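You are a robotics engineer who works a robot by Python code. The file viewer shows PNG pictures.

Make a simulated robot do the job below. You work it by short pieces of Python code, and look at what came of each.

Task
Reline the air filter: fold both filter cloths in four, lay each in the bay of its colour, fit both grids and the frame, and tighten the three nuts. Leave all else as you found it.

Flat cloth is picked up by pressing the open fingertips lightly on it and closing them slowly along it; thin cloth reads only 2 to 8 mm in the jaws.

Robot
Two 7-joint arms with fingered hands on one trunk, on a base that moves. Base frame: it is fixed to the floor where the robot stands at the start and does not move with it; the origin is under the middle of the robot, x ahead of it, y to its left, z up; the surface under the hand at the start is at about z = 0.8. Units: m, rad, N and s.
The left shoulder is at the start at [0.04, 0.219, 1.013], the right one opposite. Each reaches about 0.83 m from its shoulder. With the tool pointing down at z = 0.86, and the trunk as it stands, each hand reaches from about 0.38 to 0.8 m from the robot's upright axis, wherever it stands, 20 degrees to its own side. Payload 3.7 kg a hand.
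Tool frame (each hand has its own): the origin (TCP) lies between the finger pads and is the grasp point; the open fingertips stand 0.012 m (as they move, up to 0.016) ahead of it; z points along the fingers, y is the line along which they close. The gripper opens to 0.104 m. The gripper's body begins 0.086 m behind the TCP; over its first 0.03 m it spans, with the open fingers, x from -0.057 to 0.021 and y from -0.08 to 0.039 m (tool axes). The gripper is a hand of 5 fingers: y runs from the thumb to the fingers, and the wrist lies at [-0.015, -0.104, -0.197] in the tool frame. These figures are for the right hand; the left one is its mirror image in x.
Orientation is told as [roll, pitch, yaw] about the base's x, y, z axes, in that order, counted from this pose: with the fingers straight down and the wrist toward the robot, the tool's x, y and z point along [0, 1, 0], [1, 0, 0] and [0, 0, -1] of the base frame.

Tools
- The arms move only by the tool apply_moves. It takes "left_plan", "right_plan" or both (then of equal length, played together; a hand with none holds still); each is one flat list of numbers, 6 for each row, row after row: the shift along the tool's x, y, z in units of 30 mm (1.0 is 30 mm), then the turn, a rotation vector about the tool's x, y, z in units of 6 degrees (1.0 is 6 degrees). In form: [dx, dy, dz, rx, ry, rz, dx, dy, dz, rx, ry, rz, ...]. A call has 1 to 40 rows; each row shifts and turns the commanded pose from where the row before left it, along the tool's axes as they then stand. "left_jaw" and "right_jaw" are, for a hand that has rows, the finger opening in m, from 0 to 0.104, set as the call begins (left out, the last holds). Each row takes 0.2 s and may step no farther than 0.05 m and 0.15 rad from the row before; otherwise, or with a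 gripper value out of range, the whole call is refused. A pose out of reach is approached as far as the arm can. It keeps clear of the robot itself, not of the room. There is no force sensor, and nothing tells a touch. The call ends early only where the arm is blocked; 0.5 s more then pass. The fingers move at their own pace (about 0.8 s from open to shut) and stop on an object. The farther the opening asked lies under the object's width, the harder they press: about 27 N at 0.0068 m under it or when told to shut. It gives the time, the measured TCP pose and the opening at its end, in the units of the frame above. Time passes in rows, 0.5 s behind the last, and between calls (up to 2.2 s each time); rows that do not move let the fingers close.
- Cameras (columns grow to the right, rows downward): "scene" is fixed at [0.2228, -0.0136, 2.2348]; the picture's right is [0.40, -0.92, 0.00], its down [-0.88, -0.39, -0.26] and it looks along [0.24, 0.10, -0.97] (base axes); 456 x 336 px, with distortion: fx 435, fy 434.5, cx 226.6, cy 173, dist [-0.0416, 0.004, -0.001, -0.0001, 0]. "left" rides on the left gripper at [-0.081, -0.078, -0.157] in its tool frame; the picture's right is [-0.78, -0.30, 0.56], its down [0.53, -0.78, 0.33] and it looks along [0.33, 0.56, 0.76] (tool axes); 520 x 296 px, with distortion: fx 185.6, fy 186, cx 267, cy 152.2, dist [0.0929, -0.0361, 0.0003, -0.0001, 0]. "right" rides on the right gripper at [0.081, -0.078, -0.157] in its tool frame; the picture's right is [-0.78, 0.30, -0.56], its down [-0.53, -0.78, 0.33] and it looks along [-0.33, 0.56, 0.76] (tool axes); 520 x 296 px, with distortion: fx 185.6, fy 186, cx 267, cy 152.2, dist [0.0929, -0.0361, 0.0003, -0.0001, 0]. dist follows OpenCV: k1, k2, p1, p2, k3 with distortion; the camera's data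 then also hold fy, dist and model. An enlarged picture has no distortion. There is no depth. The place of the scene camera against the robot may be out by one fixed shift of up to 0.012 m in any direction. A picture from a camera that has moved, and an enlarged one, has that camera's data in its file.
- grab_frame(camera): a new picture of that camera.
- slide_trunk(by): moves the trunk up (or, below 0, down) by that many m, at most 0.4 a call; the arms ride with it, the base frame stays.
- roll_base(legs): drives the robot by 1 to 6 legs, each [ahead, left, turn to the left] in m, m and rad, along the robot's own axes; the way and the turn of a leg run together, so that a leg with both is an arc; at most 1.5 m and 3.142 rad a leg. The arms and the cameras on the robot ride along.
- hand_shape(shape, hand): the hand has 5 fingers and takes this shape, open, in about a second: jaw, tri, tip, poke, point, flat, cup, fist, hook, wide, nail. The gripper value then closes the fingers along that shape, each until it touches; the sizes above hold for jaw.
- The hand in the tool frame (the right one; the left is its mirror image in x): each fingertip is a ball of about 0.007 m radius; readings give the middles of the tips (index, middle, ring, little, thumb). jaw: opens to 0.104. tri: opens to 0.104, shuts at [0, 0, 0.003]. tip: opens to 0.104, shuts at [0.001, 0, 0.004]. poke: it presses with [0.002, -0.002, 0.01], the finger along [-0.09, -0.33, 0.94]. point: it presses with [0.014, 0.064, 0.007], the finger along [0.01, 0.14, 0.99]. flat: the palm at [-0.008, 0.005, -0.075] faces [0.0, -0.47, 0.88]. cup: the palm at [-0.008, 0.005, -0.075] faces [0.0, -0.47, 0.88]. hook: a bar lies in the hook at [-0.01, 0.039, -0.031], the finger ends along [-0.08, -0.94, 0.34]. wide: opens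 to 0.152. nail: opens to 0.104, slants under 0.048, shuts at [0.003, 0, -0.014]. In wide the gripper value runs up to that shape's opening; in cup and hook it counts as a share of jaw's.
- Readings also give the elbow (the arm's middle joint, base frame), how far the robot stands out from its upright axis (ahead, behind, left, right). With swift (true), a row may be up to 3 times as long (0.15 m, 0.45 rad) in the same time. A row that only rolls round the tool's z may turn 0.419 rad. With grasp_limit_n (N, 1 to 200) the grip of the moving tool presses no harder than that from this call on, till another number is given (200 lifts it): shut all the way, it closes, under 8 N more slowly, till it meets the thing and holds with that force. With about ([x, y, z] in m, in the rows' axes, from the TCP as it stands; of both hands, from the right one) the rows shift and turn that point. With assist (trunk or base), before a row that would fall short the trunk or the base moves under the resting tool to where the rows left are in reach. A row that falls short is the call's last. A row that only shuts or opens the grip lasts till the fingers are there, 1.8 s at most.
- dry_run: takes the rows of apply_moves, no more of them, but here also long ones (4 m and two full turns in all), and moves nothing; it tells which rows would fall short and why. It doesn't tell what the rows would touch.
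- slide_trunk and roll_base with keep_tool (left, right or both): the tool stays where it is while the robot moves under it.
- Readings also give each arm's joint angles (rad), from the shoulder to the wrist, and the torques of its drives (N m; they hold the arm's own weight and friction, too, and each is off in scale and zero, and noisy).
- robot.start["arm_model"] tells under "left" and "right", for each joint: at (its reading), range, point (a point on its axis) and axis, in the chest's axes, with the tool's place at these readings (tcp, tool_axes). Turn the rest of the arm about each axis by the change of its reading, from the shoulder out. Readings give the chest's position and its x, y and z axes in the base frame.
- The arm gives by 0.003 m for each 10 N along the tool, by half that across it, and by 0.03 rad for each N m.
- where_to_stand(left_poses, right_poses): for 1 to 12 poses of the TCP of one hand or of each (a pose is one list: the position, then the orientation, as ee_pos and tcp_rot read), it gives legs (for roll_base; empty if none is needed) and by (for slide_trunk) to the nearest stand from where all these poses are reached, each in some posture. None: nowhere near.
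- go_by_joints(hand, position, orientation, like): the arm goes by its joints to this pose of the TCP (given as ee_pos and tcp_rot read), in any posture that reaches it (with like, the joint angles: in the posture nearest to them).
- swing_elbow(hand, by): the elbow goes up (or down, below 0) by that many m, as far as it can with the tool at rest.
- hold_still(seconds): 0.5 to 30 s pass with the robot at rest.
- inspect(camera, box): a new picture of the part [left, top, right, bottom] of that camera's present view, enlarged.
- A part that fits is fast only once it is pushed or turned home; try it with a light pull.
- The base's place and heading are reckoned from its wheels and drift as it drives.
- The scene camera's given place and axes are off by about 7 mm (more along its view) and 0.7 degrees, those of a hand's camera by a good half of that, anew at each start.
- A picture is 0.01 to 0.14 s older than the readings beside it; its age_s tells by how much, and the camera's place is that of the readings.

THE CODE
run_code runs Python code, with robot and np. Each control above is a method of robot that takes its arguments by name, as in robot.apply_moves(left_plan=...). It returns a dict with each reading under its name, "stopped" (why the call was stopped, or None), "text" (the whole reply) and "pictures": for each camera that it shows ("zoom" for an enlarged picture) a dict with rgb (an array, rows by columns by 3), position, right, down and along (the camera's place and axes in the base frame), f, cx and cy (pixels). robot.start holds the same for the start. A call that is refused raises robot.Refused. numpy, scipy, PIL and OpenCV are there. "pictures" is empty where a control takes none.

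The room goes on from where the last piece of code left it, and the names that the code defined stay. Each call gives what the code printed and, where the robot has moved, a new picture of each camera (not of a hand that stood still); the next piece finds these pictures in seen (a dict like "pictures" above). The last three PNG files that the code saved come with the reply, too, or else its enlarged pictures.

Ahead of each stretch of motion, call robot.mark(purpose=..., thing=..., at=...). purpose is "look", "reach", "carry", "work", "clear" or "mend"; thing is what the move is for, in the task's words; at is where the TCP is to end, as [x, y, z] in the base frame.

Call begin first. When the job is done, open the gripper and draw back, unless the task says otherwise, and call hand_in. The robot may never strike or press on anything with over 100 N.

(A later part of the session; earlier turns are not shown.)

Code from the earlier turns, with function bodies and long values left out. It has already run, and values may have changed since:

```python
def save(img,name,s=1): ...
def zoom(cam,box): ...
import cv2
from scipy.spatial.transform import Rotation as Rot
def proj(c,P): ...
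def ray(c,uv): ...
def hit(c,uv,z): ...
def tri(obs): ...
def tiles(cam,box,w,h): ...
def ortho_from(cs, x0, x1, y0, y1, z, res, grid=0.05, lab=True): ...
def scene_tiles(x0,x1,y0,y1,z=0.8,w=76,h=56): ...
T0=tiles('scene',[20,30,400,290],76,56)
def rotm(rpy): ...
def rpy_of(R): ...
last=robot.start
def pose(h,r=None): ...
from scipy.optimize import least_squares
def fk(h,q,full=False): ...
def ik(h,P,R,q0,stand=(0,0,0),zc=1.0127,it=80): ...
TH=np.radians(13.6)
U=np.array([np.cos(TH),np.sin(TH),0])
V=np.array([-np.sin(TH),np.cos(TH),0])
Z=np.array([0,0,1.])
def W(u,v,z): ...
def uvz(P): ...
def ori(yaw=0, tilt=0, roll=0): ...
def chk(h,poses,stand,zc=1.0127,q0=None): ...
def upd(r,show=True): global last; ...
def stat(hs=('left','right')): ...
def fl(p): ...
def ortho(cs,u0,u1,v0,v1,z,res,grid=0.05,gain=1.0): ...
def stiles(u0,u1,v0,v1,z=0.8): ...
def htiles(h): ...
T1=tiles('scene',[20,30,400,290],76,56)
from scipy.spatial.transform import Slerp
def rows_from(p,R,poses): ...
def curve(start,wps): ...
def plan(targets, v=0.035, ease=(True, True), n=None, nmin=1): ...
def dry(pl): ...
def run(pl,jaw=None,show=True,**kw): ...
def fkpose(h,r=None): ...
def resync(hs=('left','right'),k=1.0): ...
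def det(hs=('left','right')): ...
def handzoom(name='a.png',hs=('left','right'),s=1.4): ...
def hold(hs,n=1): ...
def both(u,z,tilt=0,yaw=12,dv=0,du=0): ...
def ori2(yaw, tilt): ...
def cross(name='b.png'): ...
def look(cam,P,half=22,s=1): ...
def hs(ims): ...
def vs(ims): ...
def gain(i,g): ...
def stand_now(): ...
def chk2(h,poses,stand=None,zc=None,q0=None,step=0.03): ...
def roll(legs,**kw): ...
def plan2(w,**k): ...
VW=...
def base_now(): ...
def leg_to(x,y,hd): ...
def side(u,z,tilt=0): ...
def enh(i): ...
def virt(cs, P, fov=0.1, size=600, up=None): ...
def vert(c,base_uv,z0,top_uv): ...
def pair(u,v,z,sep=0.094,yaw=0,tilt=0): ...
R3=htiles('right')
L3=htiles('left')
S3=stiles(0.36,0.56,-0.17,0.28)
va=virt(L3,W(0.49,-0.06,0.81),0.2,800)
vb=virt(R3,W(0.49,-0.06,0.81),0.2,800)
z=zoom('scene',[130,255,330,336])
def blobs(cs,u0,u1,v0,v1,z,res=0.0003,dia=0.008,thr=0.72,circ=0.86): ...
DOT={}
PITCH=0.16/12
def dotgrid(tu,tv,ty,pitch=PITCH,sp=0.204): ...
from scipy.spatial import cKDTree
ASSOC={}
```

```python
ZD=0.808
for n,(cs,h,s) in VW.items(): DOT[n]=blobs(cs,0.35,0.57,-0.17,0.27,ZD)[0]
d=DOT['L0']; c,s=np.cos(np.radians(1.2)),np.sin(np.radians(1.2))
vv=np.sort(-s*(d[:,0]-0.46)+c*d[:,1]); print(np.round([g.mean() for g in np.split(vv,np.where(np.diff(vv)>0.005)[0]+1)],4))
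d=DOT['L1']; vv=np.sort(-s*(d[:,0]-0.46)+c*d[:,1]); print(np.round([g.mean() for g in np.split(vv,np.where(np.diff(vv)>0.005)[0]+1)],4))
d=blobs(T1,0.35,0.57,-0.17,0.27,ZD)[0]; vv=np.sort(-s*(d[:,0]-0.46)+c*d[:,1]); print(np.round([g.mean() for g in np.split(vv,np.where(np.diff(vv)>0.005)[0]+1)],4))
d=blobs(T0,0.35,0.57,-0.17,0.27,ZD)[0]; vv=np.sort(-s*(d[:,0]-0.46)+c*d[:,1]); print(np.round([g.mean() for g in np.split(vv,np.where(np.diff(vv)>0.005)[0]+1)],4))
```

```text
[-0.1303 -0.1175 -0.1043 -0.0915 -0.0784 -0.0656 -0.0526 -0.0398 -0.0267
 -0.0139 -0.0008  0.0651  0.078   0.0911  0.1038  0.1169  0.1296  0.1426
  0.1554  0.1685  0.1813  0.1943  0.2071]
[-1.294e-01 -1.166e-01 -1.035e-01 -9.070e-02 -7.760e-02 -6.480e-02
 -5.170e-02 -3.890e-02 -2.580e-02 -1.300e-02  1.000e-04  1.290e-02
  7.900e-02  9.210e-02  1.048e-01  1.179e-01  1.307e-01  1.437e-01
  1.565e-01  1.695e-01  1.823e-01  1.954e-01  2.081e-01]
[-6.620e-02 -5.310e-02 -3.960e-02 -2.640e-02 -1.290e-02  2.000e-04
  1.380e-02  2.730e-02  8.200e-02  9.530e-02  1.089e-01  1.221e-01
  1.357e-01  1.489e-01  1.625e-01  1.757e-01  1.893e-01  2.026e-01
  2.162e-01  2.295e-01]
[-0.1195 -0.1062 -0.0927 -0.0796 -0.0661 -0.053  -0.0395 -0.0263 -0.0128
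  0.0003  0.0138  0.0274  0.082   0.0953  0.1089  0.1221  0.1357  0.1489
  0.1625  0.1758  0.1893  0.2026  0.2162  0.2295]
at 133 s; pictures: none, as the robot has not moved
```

```python
def unitgrid():
    return np.array([((i-5.5),b*15.08+(j-5.5)) for b in (-0.5,0.5) for i in range(12) if i not in (5,6) for j in range(12)])
UG=unitgrid(); UT=cKDTree(UG)
def assoc(d,prior):
    best=[]; m=d.mean(0)
    for ty in np.radians([0.5,1,1.5,2,2.5,3]):
        c,s=np.cos(ty),np.sin(ty); Rm=np.array([[c,s],[-s,c]])
        for p in (0.0129,0.0131,0.0133,0.0135):
            q=(d-prior)@Rm.T/p
            fr=np.angle(np.exp(2j*np.pi*(q[:,0]-0.5)).mean())/2/np.pi
            qq=q[:,1]-np.where(q[:,1]>0,7.54,-7.54); fv=np.angle(np.exp(2j*np.pi*(qq-0.5)).mean())/2/np.pi
            for a in (-1,0,1):
                for b in (-1,0,1):
                    e,ix=UT.query(q-[fr+a,fv+b]); best.append((np.minimum(e,0.5).sum()/1.0+0.03*len(d)**0.5*np.hypot(fr+a,fv+b),(fr+a)*p,(fv+b)*p,ty,p,e,ix))
    b=min(best,key=lambda x:x[0]); return b
ASSOC={}
for n,d in DOT.items():
    if len(d)<15: continue
    b=assoc(d,np.array([0.459,0.047])); ok=b[5]<0.25; ASSOC[n]=(d[ok],b[6][ok])
    print(n,VW[n][2],len(d),ok.sum(),np.round([b[1],b[2],np.degrees(b[3]),b[4],np.median(b[5])],4))
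HOLE={}
for n,(cs,h,s) in VW.items():
    o=[]
    for k,(hu,hv) in enumerate([(0.660,0.245),(0.665,0.045),(0.670,-0.157)]):
        img=ortho(cs,hu-0.025,hu+0.025,hv-0.025,hv+0.025,0.803,0.0005,0); o.append(img)
    HOLE[n]=np.vstack(o); cv2.putText(HOLE[n],n,(2,12),0,0.45,(255,0,0),1)
ims=list(HOLE.values())
save(vs([hs(ims[:15]),hs(ims[15:])]),'a.png')
```

```text
L0 0 163 163 [-3.00e-04 -8.50e-03  1.00e+00  1.29e-02  4.12e-02]
R0 0 85 85 [ 0.0014 -0.0089  1.      0.0131  0.0149]
L1 1 146 146 [-0.0017 -0.0077  1.5     0.0129  0.0527]
L2 1 26 26 [-2.80e-03 -6.00e-04  1.50e+00  1.29e-02  3.09e-02]
R4 1 116 116 [-0.0056 -0.002   1.5     0.0131  0.0151]
R5 2 111 111 [-0.0071 -0.0039  1.5     0.0129  0.0366]
L6 2 25 25 [-1.40e-03  1.60e-03  1.50e+00  1.29e-02  2.07e-02]
R7 3 39 39 [3.00e-04 6.00e-03 2.00e+00 1.31e-02 9.60e-03]
R8 3 33 33 [-3.00e-04 -2.70e-03  2.00e+00  1.29e-02  1.49e-02]
L10 4 51 51 [-1.60e-03  2.40e-03  2.00e+00  1.29e-02  1.49e-02]
R10 4 123 123 [-0.0024  0.0063  2.      0.0131  0.0584]
L11 4 62 62 [-0.0021  0.0052  2.      0.0129  0.0441]
R11 4 22 22 [-0.0044  0.0066  2.      0.0131  0.0123]
R12 5 59 59 [-0.0035  0.0048  2.      0.0131  0.0222]
L13 5 65 65 [-1.80e-03 -4.00e-04  2.00e+00  1.29e-02  3.69e-02]
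R13 5 29 29 [-0.0045  0.0068  2.5     0.0131  0.0146]
at 133 s; pictures: a.png
```

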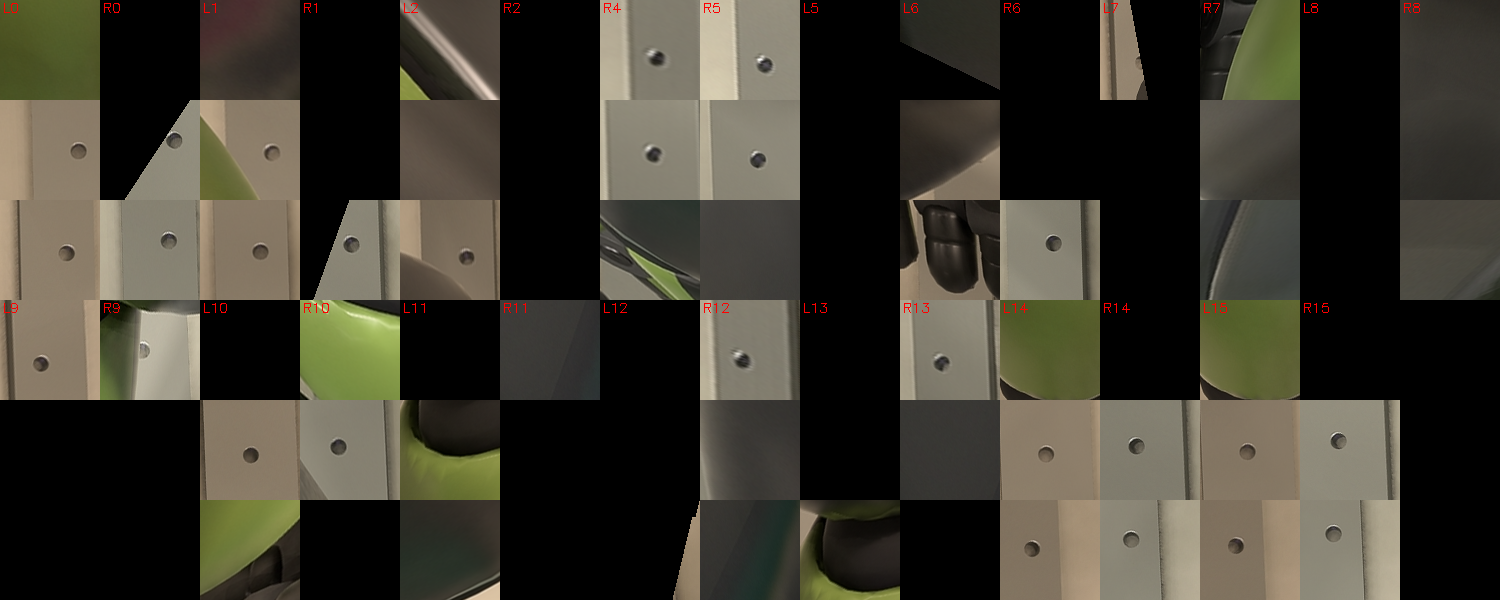

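```python
HP={'L0':{1:(78.5,51),2:(66.5,53)},'R0':{1:(74,40),2:(69,41)},'L1':{1:(72,52.5),2:(60.5,51.5)},'R1':{2:(51.5,44.5)},'L2':{2:(66.5,57.5)},'R4':{0:(56.5,57.5),1:(53.5,53.5)},'R5':{0:(64.5,64),1:(58.5,59)},'R6':{2:(53.5,43)},'L9':{0:(41,63.5)},'L10':{1:(51,55)},'R10':{1:(38.5,47)},'R12':{0:(41,59)},'R13':{0:(41.5,62.5)},'L14':{1:(46,54.5),2:(32,49)},'R14':{1:(36.5,46),2:(31,39.5)},'L15':{1:(47.5,52),2:(35.5,45.5)},'R15':{1:(38.5,40.5),2:(33.5,34)}}
H0=[(0.660,0.245),(0.665,0.045),(0.670,-0.157)]
def camR(c):
    M=np.array([c['right'],c['down'],c['along']]).T; u,s,vt=np.linalg.svd(M); return u@vt
OBS=[]  # view, kind, idx, normalized direction in camera axes
for n,(cs,h,s) in VW.items():
    c=cs[0]; Rc=camR(c)
    def dirs(P): d=(P-c['position'])@Rc; return d/np.linalg.norm(d,axis=1)[:,None]
    if n in ASSOC:
        d,ix=ASSOC[n]; OBS.append((n,'dot',ix,dirs(np.array([W(a,b,ZD) for a,b in d]))))
    if n in HP:
        ix=np.array(list(HP[n])); OBS.append((n,'hole',ix,dirs(np.array([W(H0[k][0]+0.025-p[1]*0.0005,H0[k][1]+0.025-p[0]*0.0005,0.803) for k,p in HP[n].items()]))))
names=sorted({o[0] for o in OBS}); NS=5
def unpack(x):
    return dict(left=x[0:6],right=x[6:12],tray=x[12:17],fr=x[17:22],st=np.vstack([x[22:22+3*NS].reshape(NS,3),np.zeros(3)]),vw=x[22+3*NS:].reshape(-1,6))
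def pts(kind,ix,p):
    if kind=='dot':
        tu,tv,ty,pi,z=p['tray']; q=UG[ix]*pi
    else:
        tu,tv,ty,pi,z=p['fr']; q=np.c_[np.zeros(len(ix)),(1-ix)*pi]
    c,s=np.cos(ty),np.sin(ty); a=tu+c*q[:,0]-s*q[:,1]; b=tv+s*q[:,0]+c*q[:,1]
    return a[:,None]*U+b[:,None]*V+z*Z
CEN=W(0.46,0.05,0)
def resid(x,split=False):
    p=unpack(x); out=[]; info={}
    for n,kind,ix,dr in OBS:
        cs,h,s=VW[n]; c=cs[0]; Rc=camR(c); m=p[h]+p['vw'][names.index(n)]
        pos=c['position']+Rc@m[:3]; R=Rc@Rot.from_rotvec(m[3:]).as_matrix()
        P=pts(kind,ix,p); st=p['st'][s]
        P=(P-CEN)@Rot.from_euler('z',st[2]).as_matrix().T+CEN+st[0]*U+st[1]*V
        d=(P-pos)@R; d/=np.linalg.norm(d,axis=1)[:,None]
        e=np.cross(d,dr); info[(n,kind)]=np.sqrt((e**2).sum(1).mean())
        out.append((e/(0.0007*max(1,np.sqrt(len(ix)/12)) if kind=='dot' else 0.001)).ravel())
    for h in('left','right'): out.append(p[h]/np.r_[[0.003]*3,[0.006]*3])
    out.append((p['vw']/np.r_[[0.0008]*3,[0.002]*3]).ravel()); out.append((p['st']/[0.02,0.02,0.03]).ravel())
    return info if split else np.concatenate(out)
x0=np.r_[np.zeros(12),0.457,0.051,0.035,0.013,0.807,0.665,0.05,0.03,0.196,0.803,np.zeros(3*NS+6*len(names))]
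sol=least_squares(resid,x0,x_scale=0.001,max_nfev=15); p=unpack(sol.x)
cov=np.linalg.inv(sol.jac.T@sol.jac); sd=unpack(np.sqrt(np.diag(cov)))
np.set_printoptions(suppress=True,linewidth=200)
for k in('left','right','tray','fr'): print(k,p[k].round(5),'+-',sd[k].round(4))
print(p['st'].round(4)); print(2*sol.cost,len(sol.fun))
for i,n in enumerate(names): print(n,(p['vw'][i]*1000).round(1),end=' | ')
print({k:round(v*1000,2) for k,v in resid(sol.x,True).items()})
```

```text
left [ 0.00228 -0.00188 -0.0048  -0.00125 -0.00706 -0.00337] +- [0.0013 0.0009 0.0014 0.0018 0.0016 0.0018]
right [-0.00049  0.00219 -0.00071 -0.00181  0.0006   0.0005 ] +- [0.0011 0.0008 0.0015 0.0016 0.0012 0.0018]
tray [0.45595 0.04911 0.03743 0.01304 0.80832] +- [0.0007 0.0007 0.0022 0.     0.0018]
fr [0.66406 0.04604 0.04416 0.19851 0.8036 ] +- [0.0009 0.0009 0.0024 0.0005 0.0018]
[[ 0.0018 -0.0134 -0.0177]
 [-0.0009 -0.0072 -0.0158]
 [-0.0016 -0.0041 -0.0085]
 [ 0.0002 -0.002  -0.0024]
 [-0.0008  0.0013 -0.0002]
 [ 0.      0.      0.    ]]
576.5539165928017 3711
L0 [ 0.1  0.4 -0.   1.2  0.3 -1.1] | L1 [-2.3  3.1  1.1  0.7  4.3  4.8] | L10 [-0.3  0.3 -0.5 -1.5 -0.3  0.1] | L11 [-1.6 -0.9 -0.7  0.6 -1.2  0.8] | L13 [-1.5  0.7 -0.9 -1.3 -0.7  1.5] | L14 [-0.7  0.4 -0.4  0.  -0.8 -0.2] | L15 [-0.4  1.  -0.3 -1.3 -0.3  0.9] | L2 [ 4.3 -2.5  2.9 -2.2 -4.6 -5.4] | L6 [ 2.4 -2.1 -1.   1.8  2.3 -1.6] | L9 [ 0.  -0.6 -0.4  1.8  0.2 -0.2] | R0 [ 0.  -0.2  0.4 -0.3  2.  -0.4] | R1 [ 0.2  0.3  0.5 -1.4  1.4 -0.2] | R10 [-1.4 -0.4  1.6  0.7 -1.2  1. ] | R11 [-0.6  0.7 -0.   0.4 -0.1 -0.5] | R12 [ 0.4 -0.5 -0.1  1.   0.3  0.3] | R13 [-0.1  1.2 -0.4 -0.3  0.7  0.6] | R14 [ 0.9  1.  -0.  -1.7  1.6 -1. ] | R15 [-0.5  1.2 -0.6 -1.3 -1.8 -1.8] | R4 [-0.  -1.1 -0.  -0.5 -0.7  4. ] | R5 [ 2.3 -1.5  0.   2.1 -0.3  0.8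] | R6 [-0.9 -0.4 -0.9  2.  -2.9 -0.5] | R7 [ 2.8  2.7  0.6 -2.2  1.3 -1.7] | R8 [-3.1 -2.8 -1.1  1.5 -0.2 -0.4] | {('L0', 'dot'): np.float64(0.45), ('L0', 'hole'): np.float64(0.99), ('R0', 'dot'): np.float64(0.46), ('R0', 'hole'): np.float64(1.75), ('L1', 'dot'): np.float64(0.76), ('L1', 'hole'): np.float64(2.64), ('R1', 'hole'): np.float64(0.5), ('L2', 'dot'): np.float64(1.89), ('L2', 'hole'): np.float64(8.94), ('R4', 'dot'): np.float64(0.41), ('R4', 'hole'): np.float64(1.38), ('R5', 'dot'): np.float64(0.36), ('R5', 'hole'): np.float64(1.55), ('L6', 'dot'): np.float64(0.63), ('R6', 'hole'): np.float64(0.88), ('R7', 'dot'): np.float64(0.83), ('R8', 'dot'): np.float64(0.82), ('L9', 'hole'): np.float64(0.47), ('L10', 'dot'): np.float64(0.37), ('L10', 'hole'): np.float64(1.18), ('R10', 'dot'): np.float64(0.46), ('R10', 'hole'): np.float64(0.64), ('L11', 'dot'): np.float64(0.53), ('R11', 'dot'): np.float64(0.52), ('R12', 'dot'): np.float64(0.3), ('R12', 'hole'): np.float64(0.88), ('L13', 'dot'): np.float64(0.55), ('R13', 'dot'): np.float64(0.48), ('R13', 'hole'): np.float64(0.25), ('L14', 'hole'): np.float64(1.0), ('R14', 'hole'): np.float64(0.95), ('L15', 'hole'): np.float64(0.93), ('R15', 'hole'): np.float64(1.02)}
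at 133 s; pictures: none, as the robot has not moved
```

```python
ALL=list(OBS)
OBS=[o for o in ALL if not (o[1]=='dot' and o[0] in('L2','L6','R7','L11','L13'))]
sol=least_squares(resid,sol.x,x_scale=0.001,max_nfev=15); p=unpack(sol.x)
new=[]
for o in ALL:
    n,kind,ix,dr=o
    if kind=='dot':
        cs,h,s=VW[n]; c=cs[0]; Rc=camR(c); m=p[h]; pos=c['position']+Rc@m[:3]; R=Rc@Rot.from_rotvec(m[3:]).as_matrix()
        P=pts('dot',np.arange(len(UG)),p); st=p['st'][s]; P=(P-CEN)@Rot.from_euler('z',st[2]).as_matrix().T+CEN+st[0]*U+st[1]*V
        D=dr@R.T; Q=pos+D*((p['tray'][4]-pos[2])/D[:,2])[:,None]; e,jx=cKDTree(P).query(Q)
        print(n,round(np.median(e)*1000,1),(jx!=ix).mean().round(2),end='; '); o=(n,kind,jx,dr)
    new.append(o)
OBS=new
sol=least_squares(resid,sol.x,x_scale=0.001,max_nfev=15); p=unpack(sol.x)
cov=np.linalg.inv(sol.jac.T@sol.jac); sd=unpack(np.sqrt(np.diag(cov)))
print()
for k in('left','right','tray','fr'): print(k,p[k].round(5),'+-',sd[k].round(4))
print(p['st'].round(4)); print(2*sol.cost,len(sol.fun))
for i,n in enumerate(names): print(n,(p['vw'][i]*1000).round(1),end=' | ')
print({k:float(round(v*1000,2)) for k,v in resid(sol.x,True).items()})
```

```text
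L0 0.3 0.0; R0 0.2 0.0; L1 0.9 0.0; L2 2.7 1.0; R4 1.3 0.0; R5 0.6 0.0; L6 1.7 1.0; R7 3.6 1.0; R8 2.3 0.0; L10 0.3 0.0; R10 1.3 0.0; L11 0.7 0.0; R11 0.7 0.0; R12 0.5 0.0; L13 1.5 0.0; R13 0.5 0.0; 
left [ 0.001    0.00056 -0.00397  0.00019 -0.0042  -0.00263] +- [0.0013 0.0009 0.0014 0.0018 0.0016 0.0018]
right [-0.0027   0.00406  0.00101 -0.00029  0.0029   0.00123] +- [0.0011 0.0008 0.0015 0.0016 0.0012 0.0018]
tray [0.4567  0.05001 0.03683 0.01315 0.80418] +- [0.0007 0.0007 0.0022 0.     0.0018]
fr [0.66547 0.04702 0.04127 0.19885 0.80064] +- [0.0009 0.0009 0.0024 0.0005 0.0018]
[[ 0.0009 -0.0119 -0.0189]
 [-0.001  -0.0078 -0.0109]
 [-0.0018 -0.0076 -0.0095]
 [ 0.0003 -0.0107 -0.001 ]
 [-0.      0.0002 -0.0014]
 [ 0.      0.      0.    ]]
127.23627388540221 3711
L0 [ 0.2  0.1  0.7  0.2 -0.5 -0.7] | L1 [-0.   0.4  1.2 -0.1  0.9 -1. ] | L10 [-0.1 -0.1  0.1 -0.5 -0.9 -1. ] | L11 [-0.5 -0.4 -0.1 -0.1 -0.6  0.4] | L13 [ 0.2  0.4 -0.4 -1.6  0.1 -0.3] | L14 [-0.6  0.   0.2 -0.1 -1.4  0.2] | L15 [-0.2  0.6  0.3 -1.5 -0.9  1.3] | L2 [ 0.6  0.9 -0.7 -2.3  1.2  0.3] | L6 [-0.2  0.1 -0.2 -0.7 -0.5  0.2] | L9 [ 0.6 -2.  -1.4  6.7  2.1  0.2] | R0 [ 0.1  0.2 -0.3 -0.1 -0.2  0.1] | R1 [ 0.4 -0.   0.3 -0.5  1.5  0.8] | R10 [-0.9 -0.3  0.7 -0.4 -0.6  0.8] | R11 [ 0.3  0.2  0.3  0.4  0.8 -0.1] | R12 [-0.1 -0.1 -0.2  0.1 -0.3  0.3] | R13 [-0.1  0.5 -0.3 -0.5  0.4  0.5] | R14 [ 0.9  0.4  0.2 -0.8  1.9 -0.1] | R15 [-0.4  0.5 -0.3 -0.5 -1.4 -0.9] | R4 [ 0.3  0.5  0.3 -1.  -0.3  0.4] | R5 [ 0.3  0.4 -0.4 -0.3 -0.4  0.9] | R6 [-0.2  0.  -0.1  0.1 -0.5 -0.3] | R7 [-0.8 -0.7  0.1  2.  -1.5 -0.5] | R8 [ 0.  -1.4 -0.2  1.5  0.8 -1.6] | {('L0', 'dot'): 0.42, ('L0', 'hole'): 0.54, ('R0', 'dot'): 0.28, ('R0', 'hole'): 0.2, ('L1', 'dot'): 0.34, ('L1', 'hole'): 0.29, ('R1', 'hole'): 0.45, ('L2', 'dot'):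 0.32, ('L2', 'hole'): 0.63, ('R4', 'dot'): 0.23, ('R4', 'hole'): 0.36, ('R5', 'dot'): 0.35, ('R5', 'hole'): 0.53, ('L6', 'dot'): 0.31, ('R6', 'hole'): 0.15, ('R7', 'dot'): 0.32, ('R8', 'dot'): 0.37, ('L9', 'hole'): 1.75, ('L10', 'dot'): 0.36, ('L10', 'hole'): 1.31, ('R10', 'dot'): 0.4, ('R10', 'hole'): 0.55, ('L11', 'dot'): 0.51, ('R11', 'dot'): 0.42, ('R12', 'dot'): 0.28, ('R12', 'hole'): 0.35, ('L13', 'dot'): 0.54, ('R13', 'dot'): 0.43, ('R13', 'hole'): 0.43, ('L14', 'hole'): 0.36, ('R14', 'hole'): 0.46, ('L15', 'hole'): 0.6, ('R15', 'hole'): 0.48}
at 133 s; pictures: none, as the robot has not moved
```

```python
OBS=[o for o in OBS if VW[o[0]][2]!=3]
def resid2(x): return np.r_[resid(x),(x[21]-0.803)/0.0007]
sol=least_squares(resid2,sol.x,x_scale=0.001,max_nfev=15); p=unpack(sol.x)
cov=np.linalg.inv(sol.jac.T@sol.jac); sd=unpack(np.sqrt(np.diag(cov)))
for k in('left','right','tray','fr'): print(k,p[k].round(5),'+-',sd[k].round(4))
print(p['st'].round(4)); print(2*sol.cost,len(sol.fun))
CAL={'left':p['left'].copy(),'right':p['right'].copy()}; BA=p
def fix(c,h,extra=None):
    c=dict(c); Rc=camR(c); m=CAL[h] if extra is None else CAL[h]+extra
    c['position']=np.asarray(c['position'])+Rc@m[:3]; R=Rc@Rot.from_rotvec(m[3:]).as_matrix()
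    c['right'],c['down'],c['along']=R[:,0],R[:,1],R[:,2]; return c
def refview(n):
    cs,h,s=VW[n]; st=BA['st'][s]; Rz=Rot.from_euler('z',-st[2]).as_matrix(); out=[]
    for c in cs:
        c=fix(c,h,BA['vw'][names.index(n)] if n in names else None)
        c['position']=Rz@(c['position']-CEN-st[0]*U-st[1]*V)+CEN
        for k in('right','down','along'): c[k]=Rz@c[k]
        out.append(c)
    return out
def ctiles(h): return [fix(c,h) for c in htiles(h)]
va=virt(refview('R5'),W(0.45,-0.12,0.815),0.22,800); vb=virt(refview('L15'),W(0.50,0.03,0.82),0.12,800)
save(hs([va['rgb'],gain(vb['rgb'],1.0)]),'a.png')
ims=[]
for h,boxes in (('right',[[240,125,340,195],[215,180,315,250]]),('left',[[200,125,300,195],[225,180,325,250]])):
    pp,R=pose(h); row=[]
    for b in boxes:
        z=fix(zoom(h,b),h); im=gain(z['rgb'],1.5)
        for t in last[h+'_fingertips']:
            P=pp+R@np.array(t); uv=proj(z,P); rad=0.007*z['f']/((P-z['position'])@z['along'])
            cv2.circle(im,tuple(int(round(a)) for a in uv),int(rad),(255,0,0),1)
        row.append(im)
    ims.append(hs(row))
save(vs(ims),'b.png',1.3)
```

```text
left [-0.00036 -0.00012 -0.00482 -0.00164 -0.0041  -0.00266] +- [0.0009 0.0007 0.0008 0.0018 0.0016 0.0018]
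right [-0.00134  0.00402 -0.00031  0.00007  0.00246  0.00144] +- [0.0007 0.0006 0.0008 0.0016 0.0012 0.0018]
tray [0.45705 0.05016 0.03714 0.01316 0.8059 ] +- [0.0007 0.0007 0.0022 0.     0.0007]
fr [0.66537 0.04684 0.0421  0.19847 0.80278] +- [0.0009 0.0009 0.0024 0.0005 0.0007]
[[ 0.0004 -0.0119 -0.0186]
 [-0.0011 -0.0076 -0.011 ]
 [-0.0018 -0.0074 -0.0097]
 [ 0.      0.     -0.    ]
 [ 0.0002  0.     -0.001 ]
 [ 0.      0.      0.    ]]
79.1536598530767 3493
at 133 s; pictures: a.png, b.png
```

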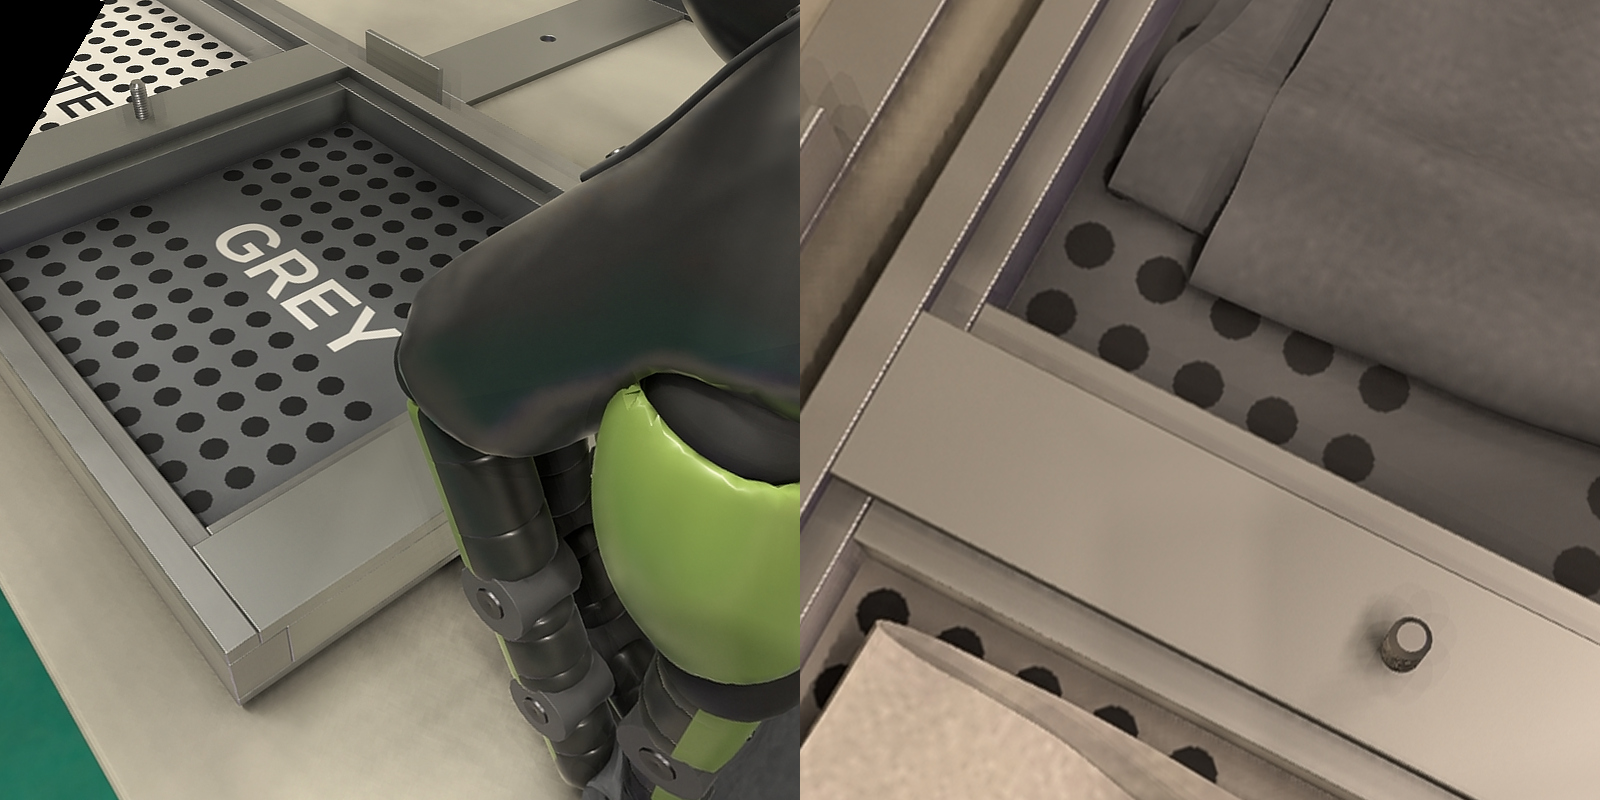

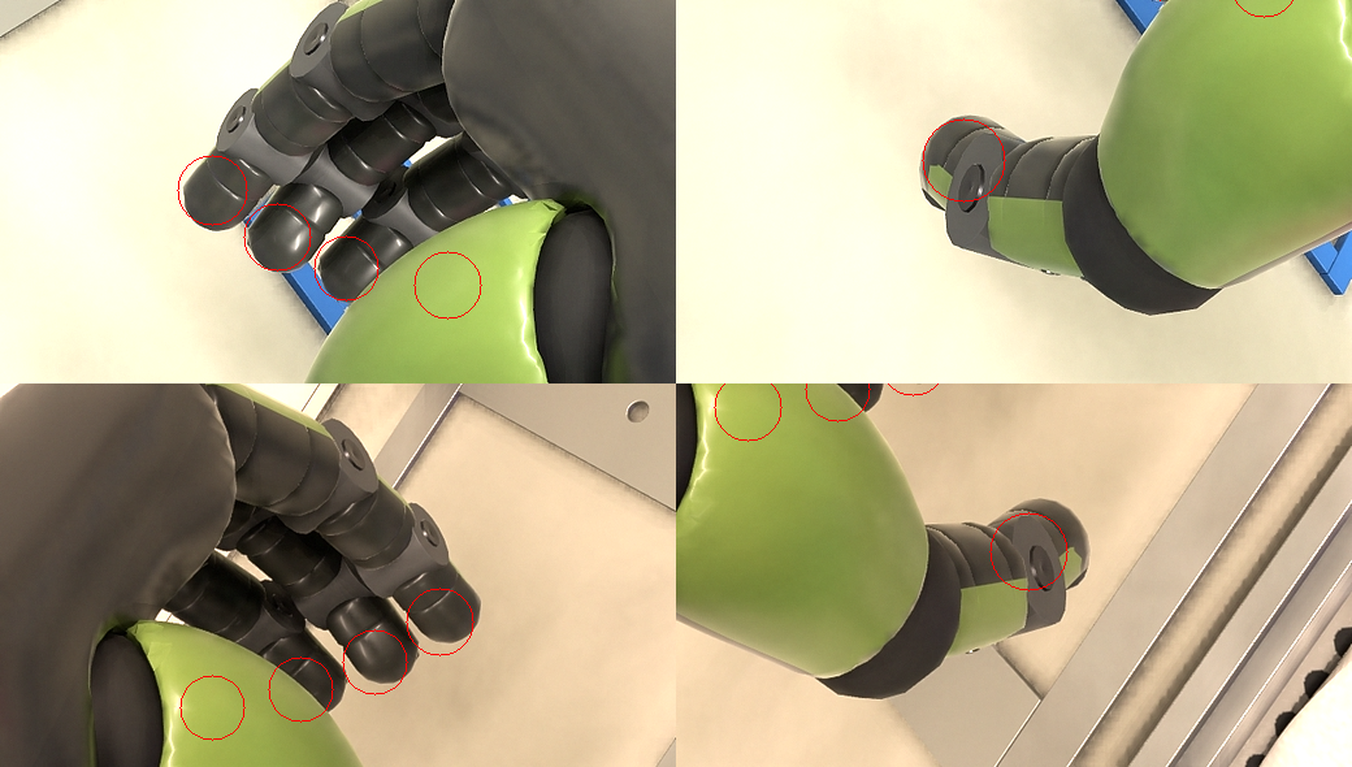

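```python
f=vert(va,(347,119),0.806,(345,87)); print('ledge',f)
print('rim',vert(va,(342,78),f[1],(341,67)))
print('outer',vert(va,(241,705),0.800,(228,655)))
print('stud top',tri([(va,(138,82)),(vb,(612,636))]),uvz(tri([(va,(138,82)),(vb,(612,636))])[0]))
print('tab',vert(va,(445,102),0.800,(440,68)))
L14c=refview('L14'); R6c=refview('R6'); L6c=refview('L6')
ims=[virt(refview('L15'),W(0.57,0.045,0.81),0.09,500)['rgb'],virt(refview('L15'),W(0.76,0.04,0.81),0.09,500)['rgb'],virt(refview('R15'),W(0.76,0.04,0.81),0.09,500)['rgb']]
vk=virt(R6c,W(0.78,-0.355,0.815),0.09,500); vn=virt(L6c,W(0.82,-0.22,0.807),0.06,500); vk2=virt(L6c,W(0.78,-0.355,0.815),0.09,500)
save(gain(vs([hs(ims),hs([vk['rgb'],vk2['rgb'],vn['rgb']])]),1.3),'a.png')
save(hs([ortho(c,0.68,1.02,-0.46,-0.02,0.805,0.0006,0.05) for c in (L6c,R6c)]),'b.png')
```

```text
ledge (array([0.5377, 0.034 , 0.806 ]), np.float64(0.8201), np.float64(0.6))
rim (array([0.5411, 0.0415, 0.8201]), np.float64(0.8248), np.float64(0.5))
outer (array([ 0.3727, -0.1639,  0.8   ]), np.float64(0.8218), np.float64(0.0))
stud top (array([0.43240952, 0.15558794, 0.83939445]), [0.0006280317597374732, 0.0006280317597374847]) [0.45687046 0.04954772 0.83939445]
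tab (array([0.5876, 0.0302, 0.8   ]), np.float64(0.8155), np.float64(6.3))
at 133 s; pictures: a.png, b.png
```

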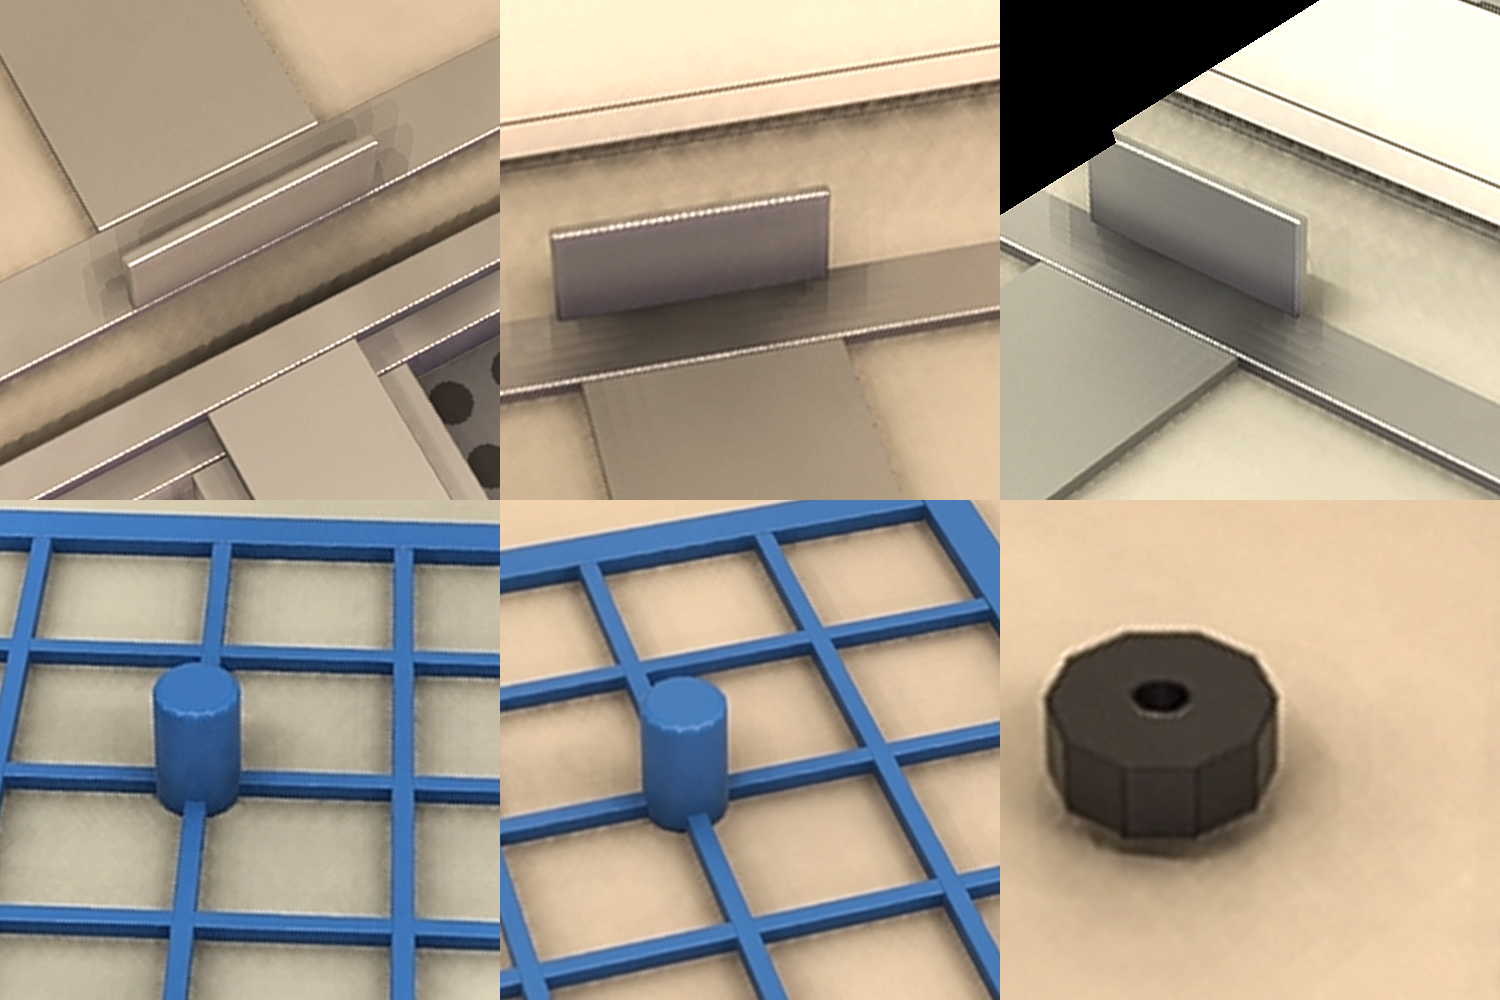

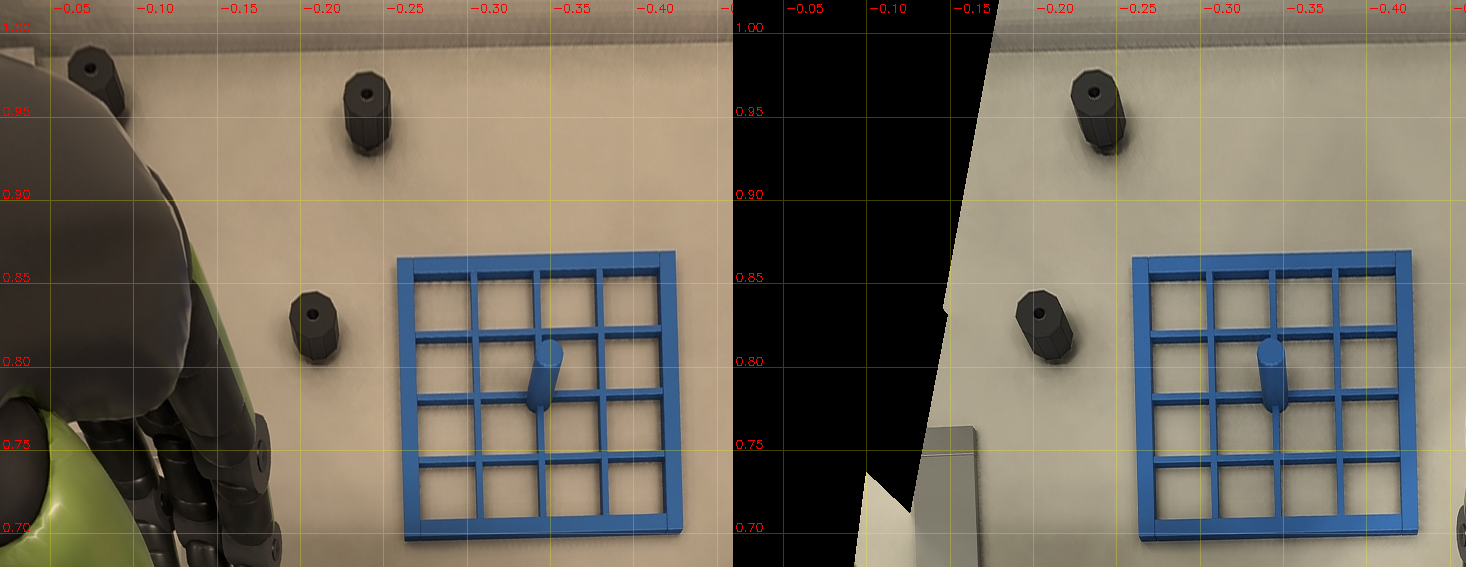

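```python
def path_ok(h,poses,st,zc=1.013,q0=None):
    q=np.array(q0 if q0 is not None else last[h+'_joint angles']); prev=None; out=[]
    for P,R in poses:
        if prev is not None:
            n=int(max(np.linalg.norm(P-prev[0])/0.1,Rot.from_matrix(prev[1].T@R).magnitude()/0.5))+1
            sl=Slerp([0,1],Rot.from_matrix([prev[1],R]))
            for t in np.linspace(0,1,n+1)[1:-1]: q,e,m=ik(h,prev[0]+t*(P-prev[0]),sl(t).as_matrix(),q,st,zc,20)
        q,e,m=ik(h,P,R,q,st,zc,50); prev=(P,R); out.append('%.0f/%.2f'%(e*1000,m))
    return ' '.join(out)
HD=base_now()[2]
for u0 in (0.09,0.12,0.15):
    st=(*W(u0,0.075,0)[:2],HD)
    for y in (0,20,35):
        print(u0,y,'R',path_ok('right',[(W(0.784,-0.345,0.822),ori(-y)),(W(0.7,-0.3,0.9),ori(-y+20)),(W(0.46,-0.049,0.838),ori(90-y))],st),'  L',path_ok('left',[(W(0.812,0.485,0.822),ori(y)),(W(0.7,0.4,0.9),ori(y-20)),(W(0.453,0.149,0.838),ori(y-87))],st))
for u0 in (0.0,0.05,0.09,0.12,0.15):
    st=(*W(u0,0.05,0)[:2],HD)
    print('frame',u0,'near R',path_ok('right',[(W(0.574,0.043,0.82),ori(2)),(W(0.366,0.047,0.86),ori(2))],st),'tilt20',path_ok('right',[(W(0.574,0.043,0.82),ori(2,20)),(W(0.366,0.047,0.86),ori(2,20))],st),'far L',path_ok('left',[(W(0.757,0.05,0.82),ori(2)),(W(0.548,0.053,0.86),ori(2))],st),'tilt-20',path_ok('left',[(W(0.757,0.05,0.82),ori(2,-20)),(W(0.548,0.053,0.86),ori(2,-20))],st))
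```

```text
0.09 0 R 0/0.63 0/0.74 0/0.44   L 7/0.20 0/0.75 0/0.42
0.09 20 R 0/0.75 0/0.73 0/0.30   L 0/0.34 0/0.69 0/0.28
0.09 35 R 0/0.74 0/0.65 0/0.20   L 0/0.27 0/0.60 0/0.19
0.12 0 R 0/0.90 0/0.75 0/0.32   L 0/0.64 0/0.73 0/0.30
0.12 20 R 0/0.85 0/0.72 0/0.18   L 0/0.76 0/0.67 0/0.17
0.12 35 R 0/0.74 0/0.63 0/0.09   L 0/0.74 0/0.57 0/0.08
0.15 0 R 0/0.93 0/0.75 0/0.21   L 0/0.92 0/0.73 0/0.19
0.15 20 R 0/0.82 0/0.71 0/0.08   L 0/0.83 0/0.66 0/0.06
0.15 35 R 0/0.69 0/0.61 12/0.02   L 0/0.72 0/0.55 12/0.02
frame 0.0 near R 0/0.60 0/0.26 tilt20 0/0.53 0/0.51 far L 46/0.19 0/0.53 tilt-20 0/0.30 0/0.42
frame 0.05 near R 0/0.53 0/0.13 tilt20 0/0.51 0/0.35 far L 0/0.25 0/0.48 tilt-20 0/0.48 0/0.32
frame 0.09 near R 0/0.48 0/0.05 tilt20 0/0.50 0/0.24 far L 0/0.44 0/0.46 tilt-20 0/0.57 0/0.28
frame 0.12 near R 0/0.46 8/0.02 tilt20 0/0.50 0/0.17 far L 0/0.52 0/0.46 tilt-20 0/0.62 0/0.27
frame 0.15 near R 0/0.42 22/0.02 tilt20 0/0.49 0/0.10 far L 0/0.58 0/0.39 tilt-20 0/0.59 0/0.21
at 133 s; pictures: none, as the robot has not moved
```

```python
t=W(0.11,0.075,0); leg=leg_to(t[0],t[1],base_now()[2]); print(leg)
robot.mark(purpose='reach',thing='grids',at=fl(W(0.784,-0.345,0.86)))
r=roll([leg]); print(uvz([*base_now()[:2],0]))
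R3=ctiles('right'); L3=ctiles('left')
save(hs([ortho(c,0.42,1.0,-0.3,0.35,0.803,0.0008,0.05,1.1) for c in (L3,R3)]),'a.png')
gL=W(0.808,0.485,0.862); gR=W(0.780,-0.343,0.862)
pl=plan({'left':[(W(0.73,0.43,0.905),ori(-8)),(gL,ori(0))],'right':[(W(0.72,-0.27,0.905),ori(8)),(gR,ori(0))]},v=0.046); print(len(pl['left'])); r=dry(pl)
```

```text
[0.05323934307681913, 0.13790376673929605, 0.0]
t 135.3 base [0.0886, 0.1011, 0.25] chest [0.0894, 0.1021, 1.0116]
  left uvz [0.6233 0.28   0.9314] w 0.0332  err(uvz mm) [0. 0. 0.] rot [0. 0. 0.]
  right uvz [ 0.634  -0.1096  0.9209] w 0.0394  err(uvz mm) [0. 0. 0.] rot [0. 0. 0.]
[0.11090132 0.07821551 0.        ]
9
every row is in reach
left fingertips at the last pose, as now bent (base frame): [[0.695, 0.661, 0.858], [0.691, 0.678, 0.858], [0.687, 0.694, 0.862], [0.685, 0.709, 0.874], [0.647, 0.656, 0.859]]
right fingertips at the last pose, as now bent (base frame): [[0.863, -0.138, 0.858], [0.867, -0.154, 0.858], [0.872, -0.17, 0.862], [0.877, -0.185, 0.874], [0.813, -0.156, 0.859]]
at 135 s; pictures: scene, right, left, a.png
```

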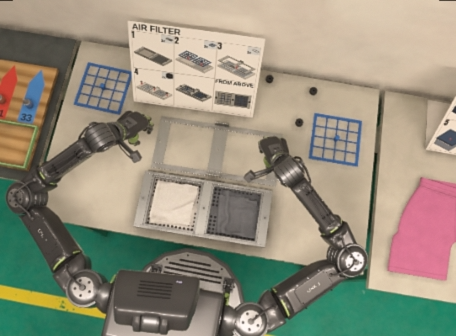

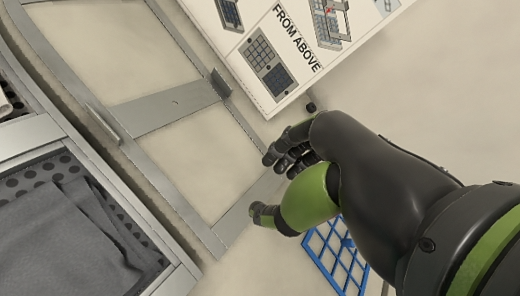

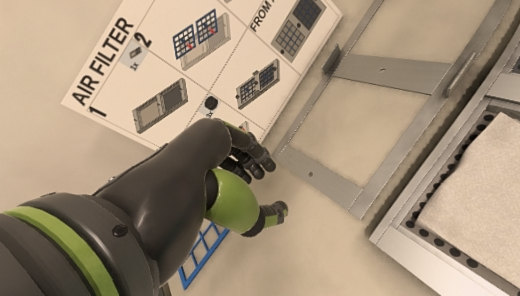

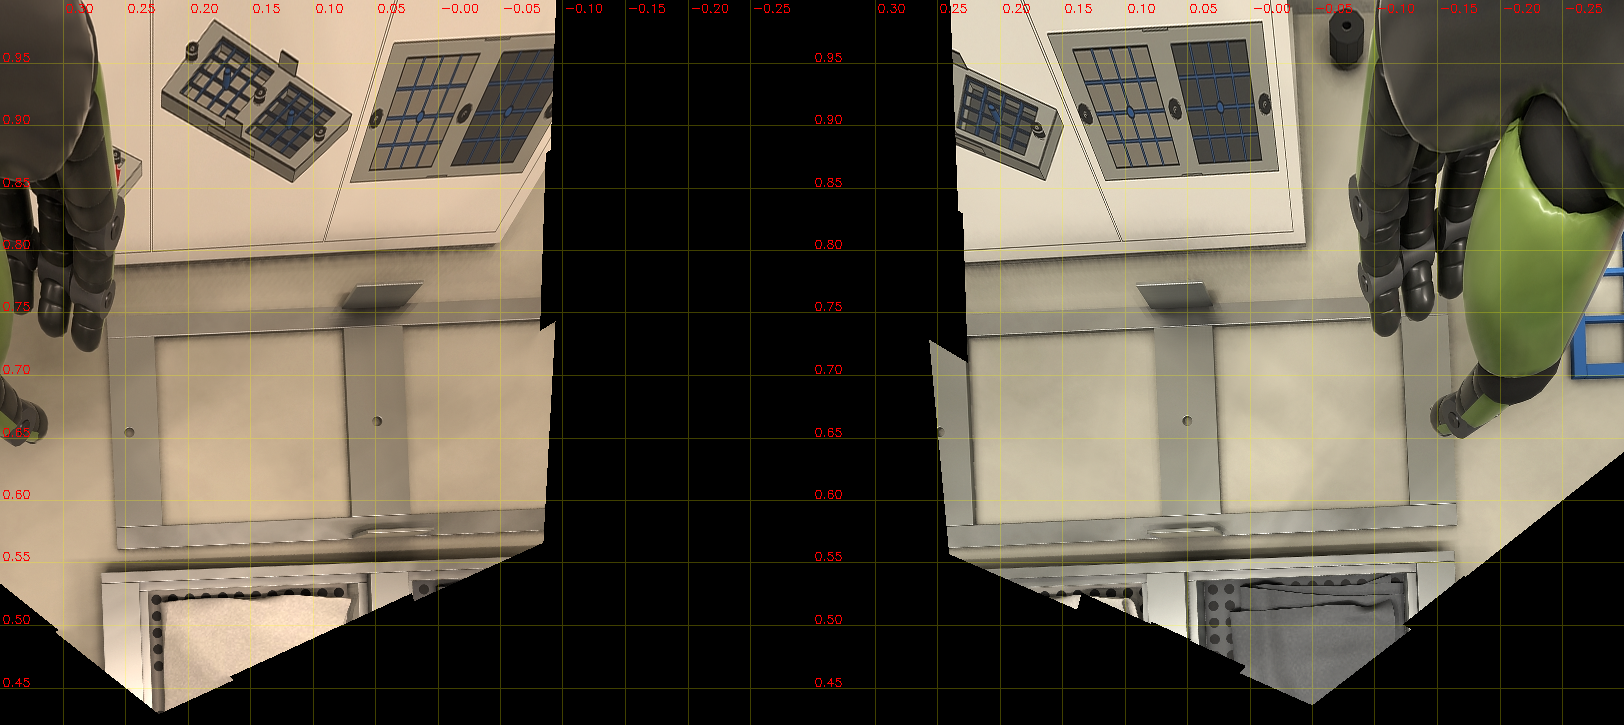

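```python
VW['L16']=(L3,'left',6); VW['R16']=(R3,'right',6)
robot.mark(purpose='reach',thing='grids',at=fl(gR))
r=run(pl,jaw={'left':0.04,'right':0.04})
R3=ctiles('right'); L3=ctiles('left')
def blue_edges(cs,step=3):
    pts_=[]
    for c in cs:
        im=cv2.GaussianBlur(c['rgb'].astype(np.float32),(0,0),0.8); b=(im[...,2]-im[...,0])/(im.sum(2)/3+25)
        m=(b>0.28).astype(np.uint8)
        if m.sum()<50: continue
        bright=cv2.erode(((im.mean(2)>60)|(m>0)).astype(np.uint8),np.ones((5,5),np.uint8))
        cn,_=cv2.findContours(m,cv2.RETR_LIST,cv2.CHAIN_APPROX_NONE); Rc=camR(c)
        for k in cn:
            k=k[::step,0]; h,w=m.shape
            k=k[(k[:,0]>3)&(k[:,0]<w-4)&(k[:,1]>3)&(k[:,1]<h-4)]
            k=k[bright[k[:,1],k[:,0]]>0]
            if len(k): pts_.append(np.c_[(k[:,0]-c['cx'])/c['f'],(k[:,1]-c['cy'])/c['f'],np.ones(len(k))]@Rc.T)
    return np.asarray(cs[0]['position']),np.vstack(pts_)
def grid_sdf(x,y,S=0.167,bw=0.010,bar=0.004):
    inner=S-2*bw; cell=(inner-3*bar)/4; pit=cell+bar
    ax,ay=np.abs(x),np.abs(y); outer=np.maximum(ax,ay)-S/2
    fx=np.abs(ax-np.where(ax<pit,0.5,1.5)*pit)-cell/2; fy=np.abs(ay-np.where(ay<pit,0.5,1.5)*pit)-cell/2
    return np.maximum(outer,-np.maximum(fx,fy))
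def grid_res(par,pos,D,dims=(0.167,0.010,0.004,0.004)):
    u,v,z,yaw,ru,rv=par; R=Rot.from_rotvec(ru*U+rv*V).as_matrix()@Rot.from_euler('z',TH+yaw).as_matrix()
    o=R.T@(pos-W(u,v,z)); d=D@R; best=None
    for zz in np.linspace(0,dims[3],5):
        t=(zz-o[2])/d[:,2]; s=grid_sdf(o[0]+t*d[:,0],o[1]+t*d[:,1],*dims[:3]); best=s if best is None else np.minimum(best,s)
    return best
def fit_grid(cs,guess,free=(0,1,3),dims=(0.167,0.010,0.004,0.004),search=0.008,fitdims=False):
    pos,D=blue_edges(cs); par=np.array(guess,float); free=list(free)
    t=(par[2]-pos[2])/D[:,2]; Q=pos+D*t[:,None]; k=np.linalg.norm(Q-W(*par[:3]),axis=1); D=D[(k<0.135)&(k>0.03)]
    if search:
        Ds=D[::max(1,len(D)//400)]; b=min((np.minimum(np.abs(grid_res(par+[a,b_,0,y,0,0],pos,Ds,dims)),0.002).mean(),a,b_,y) for a in np.arange(-search,search+1e-6,0.002) for b_ in np.arange(-search,search+1e-6,0.002) for y in np.radians([-2,0,2]))
        par=par+[b[1],b[2],0,b[3],0,0]
    def f(x):
        q=par.copy(); q[free]=x[:len(free)]; return grid_res(q,pos,D,x[len(free):] if fitdims else dims)
    s=least_squares(f,np.r_[par[free],dims] if fitdims else par[free],loss='cauchy',f_scale=0.0004,x_scale=0.001)
    par[free]=s.x[:len(free)]
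    print('grid uvz',par[:3].round(4),'yaw,tilts',np.degrees(par[3:]).round(2),'n',len(D),'med mm',round(np.median(np.abs(s.fun))*1000,2),s.x[len(free):].round(4))
    return par
GR=fit_grid(R3,[0.783,-0.342,0.800,np.radians(1.6),0,0],fitdims=True)
GL=fit_grid(L3,[0.808,0.488,0.800,np.radians(-1.5),0,0],fitdims=True)
save(hs([ortho(L3,0.70,0.92,0.38,0.6,0.804,0.0004,0.02),ortho(R3,0.67,0.89,-0.45,-0.23,0.804,0.0004,0.02)]),'a.png')
```

```text
t 138.3 base [0.0886, 0.1011, 0.25] chest [0.0903, 0.101, 1.0135]
  left uvz [0.8094 0.4844 0.8629] w 0.0403  err(uvz mm) [ 1.4 -0.6  0.9] rot [ 0.2  0.1 -0.1]
  right uvz [ 0.7789 -0.3441  0.8614] w 0.0409  err(uvz mm) [-1.1 -1.1 -0.6] rot [0.3 0.1 0.3]
grid uvz [ 0.7865 -0.3428  0.8   ] yaw,tilts [1.66 0.   0.  ] n 2445 med mm 0.09 [0.1693 0.01   0.0034 0.0029]
grid uvz [0.8117 0.4919 0.8   ] yaw,tilts [-1.31  0.    0.  ] n 1923 med mm 0.09 [0.17   0.0099 0.0034 0.0017]
at 138 s; pictures: scene, right, left, a.png
```

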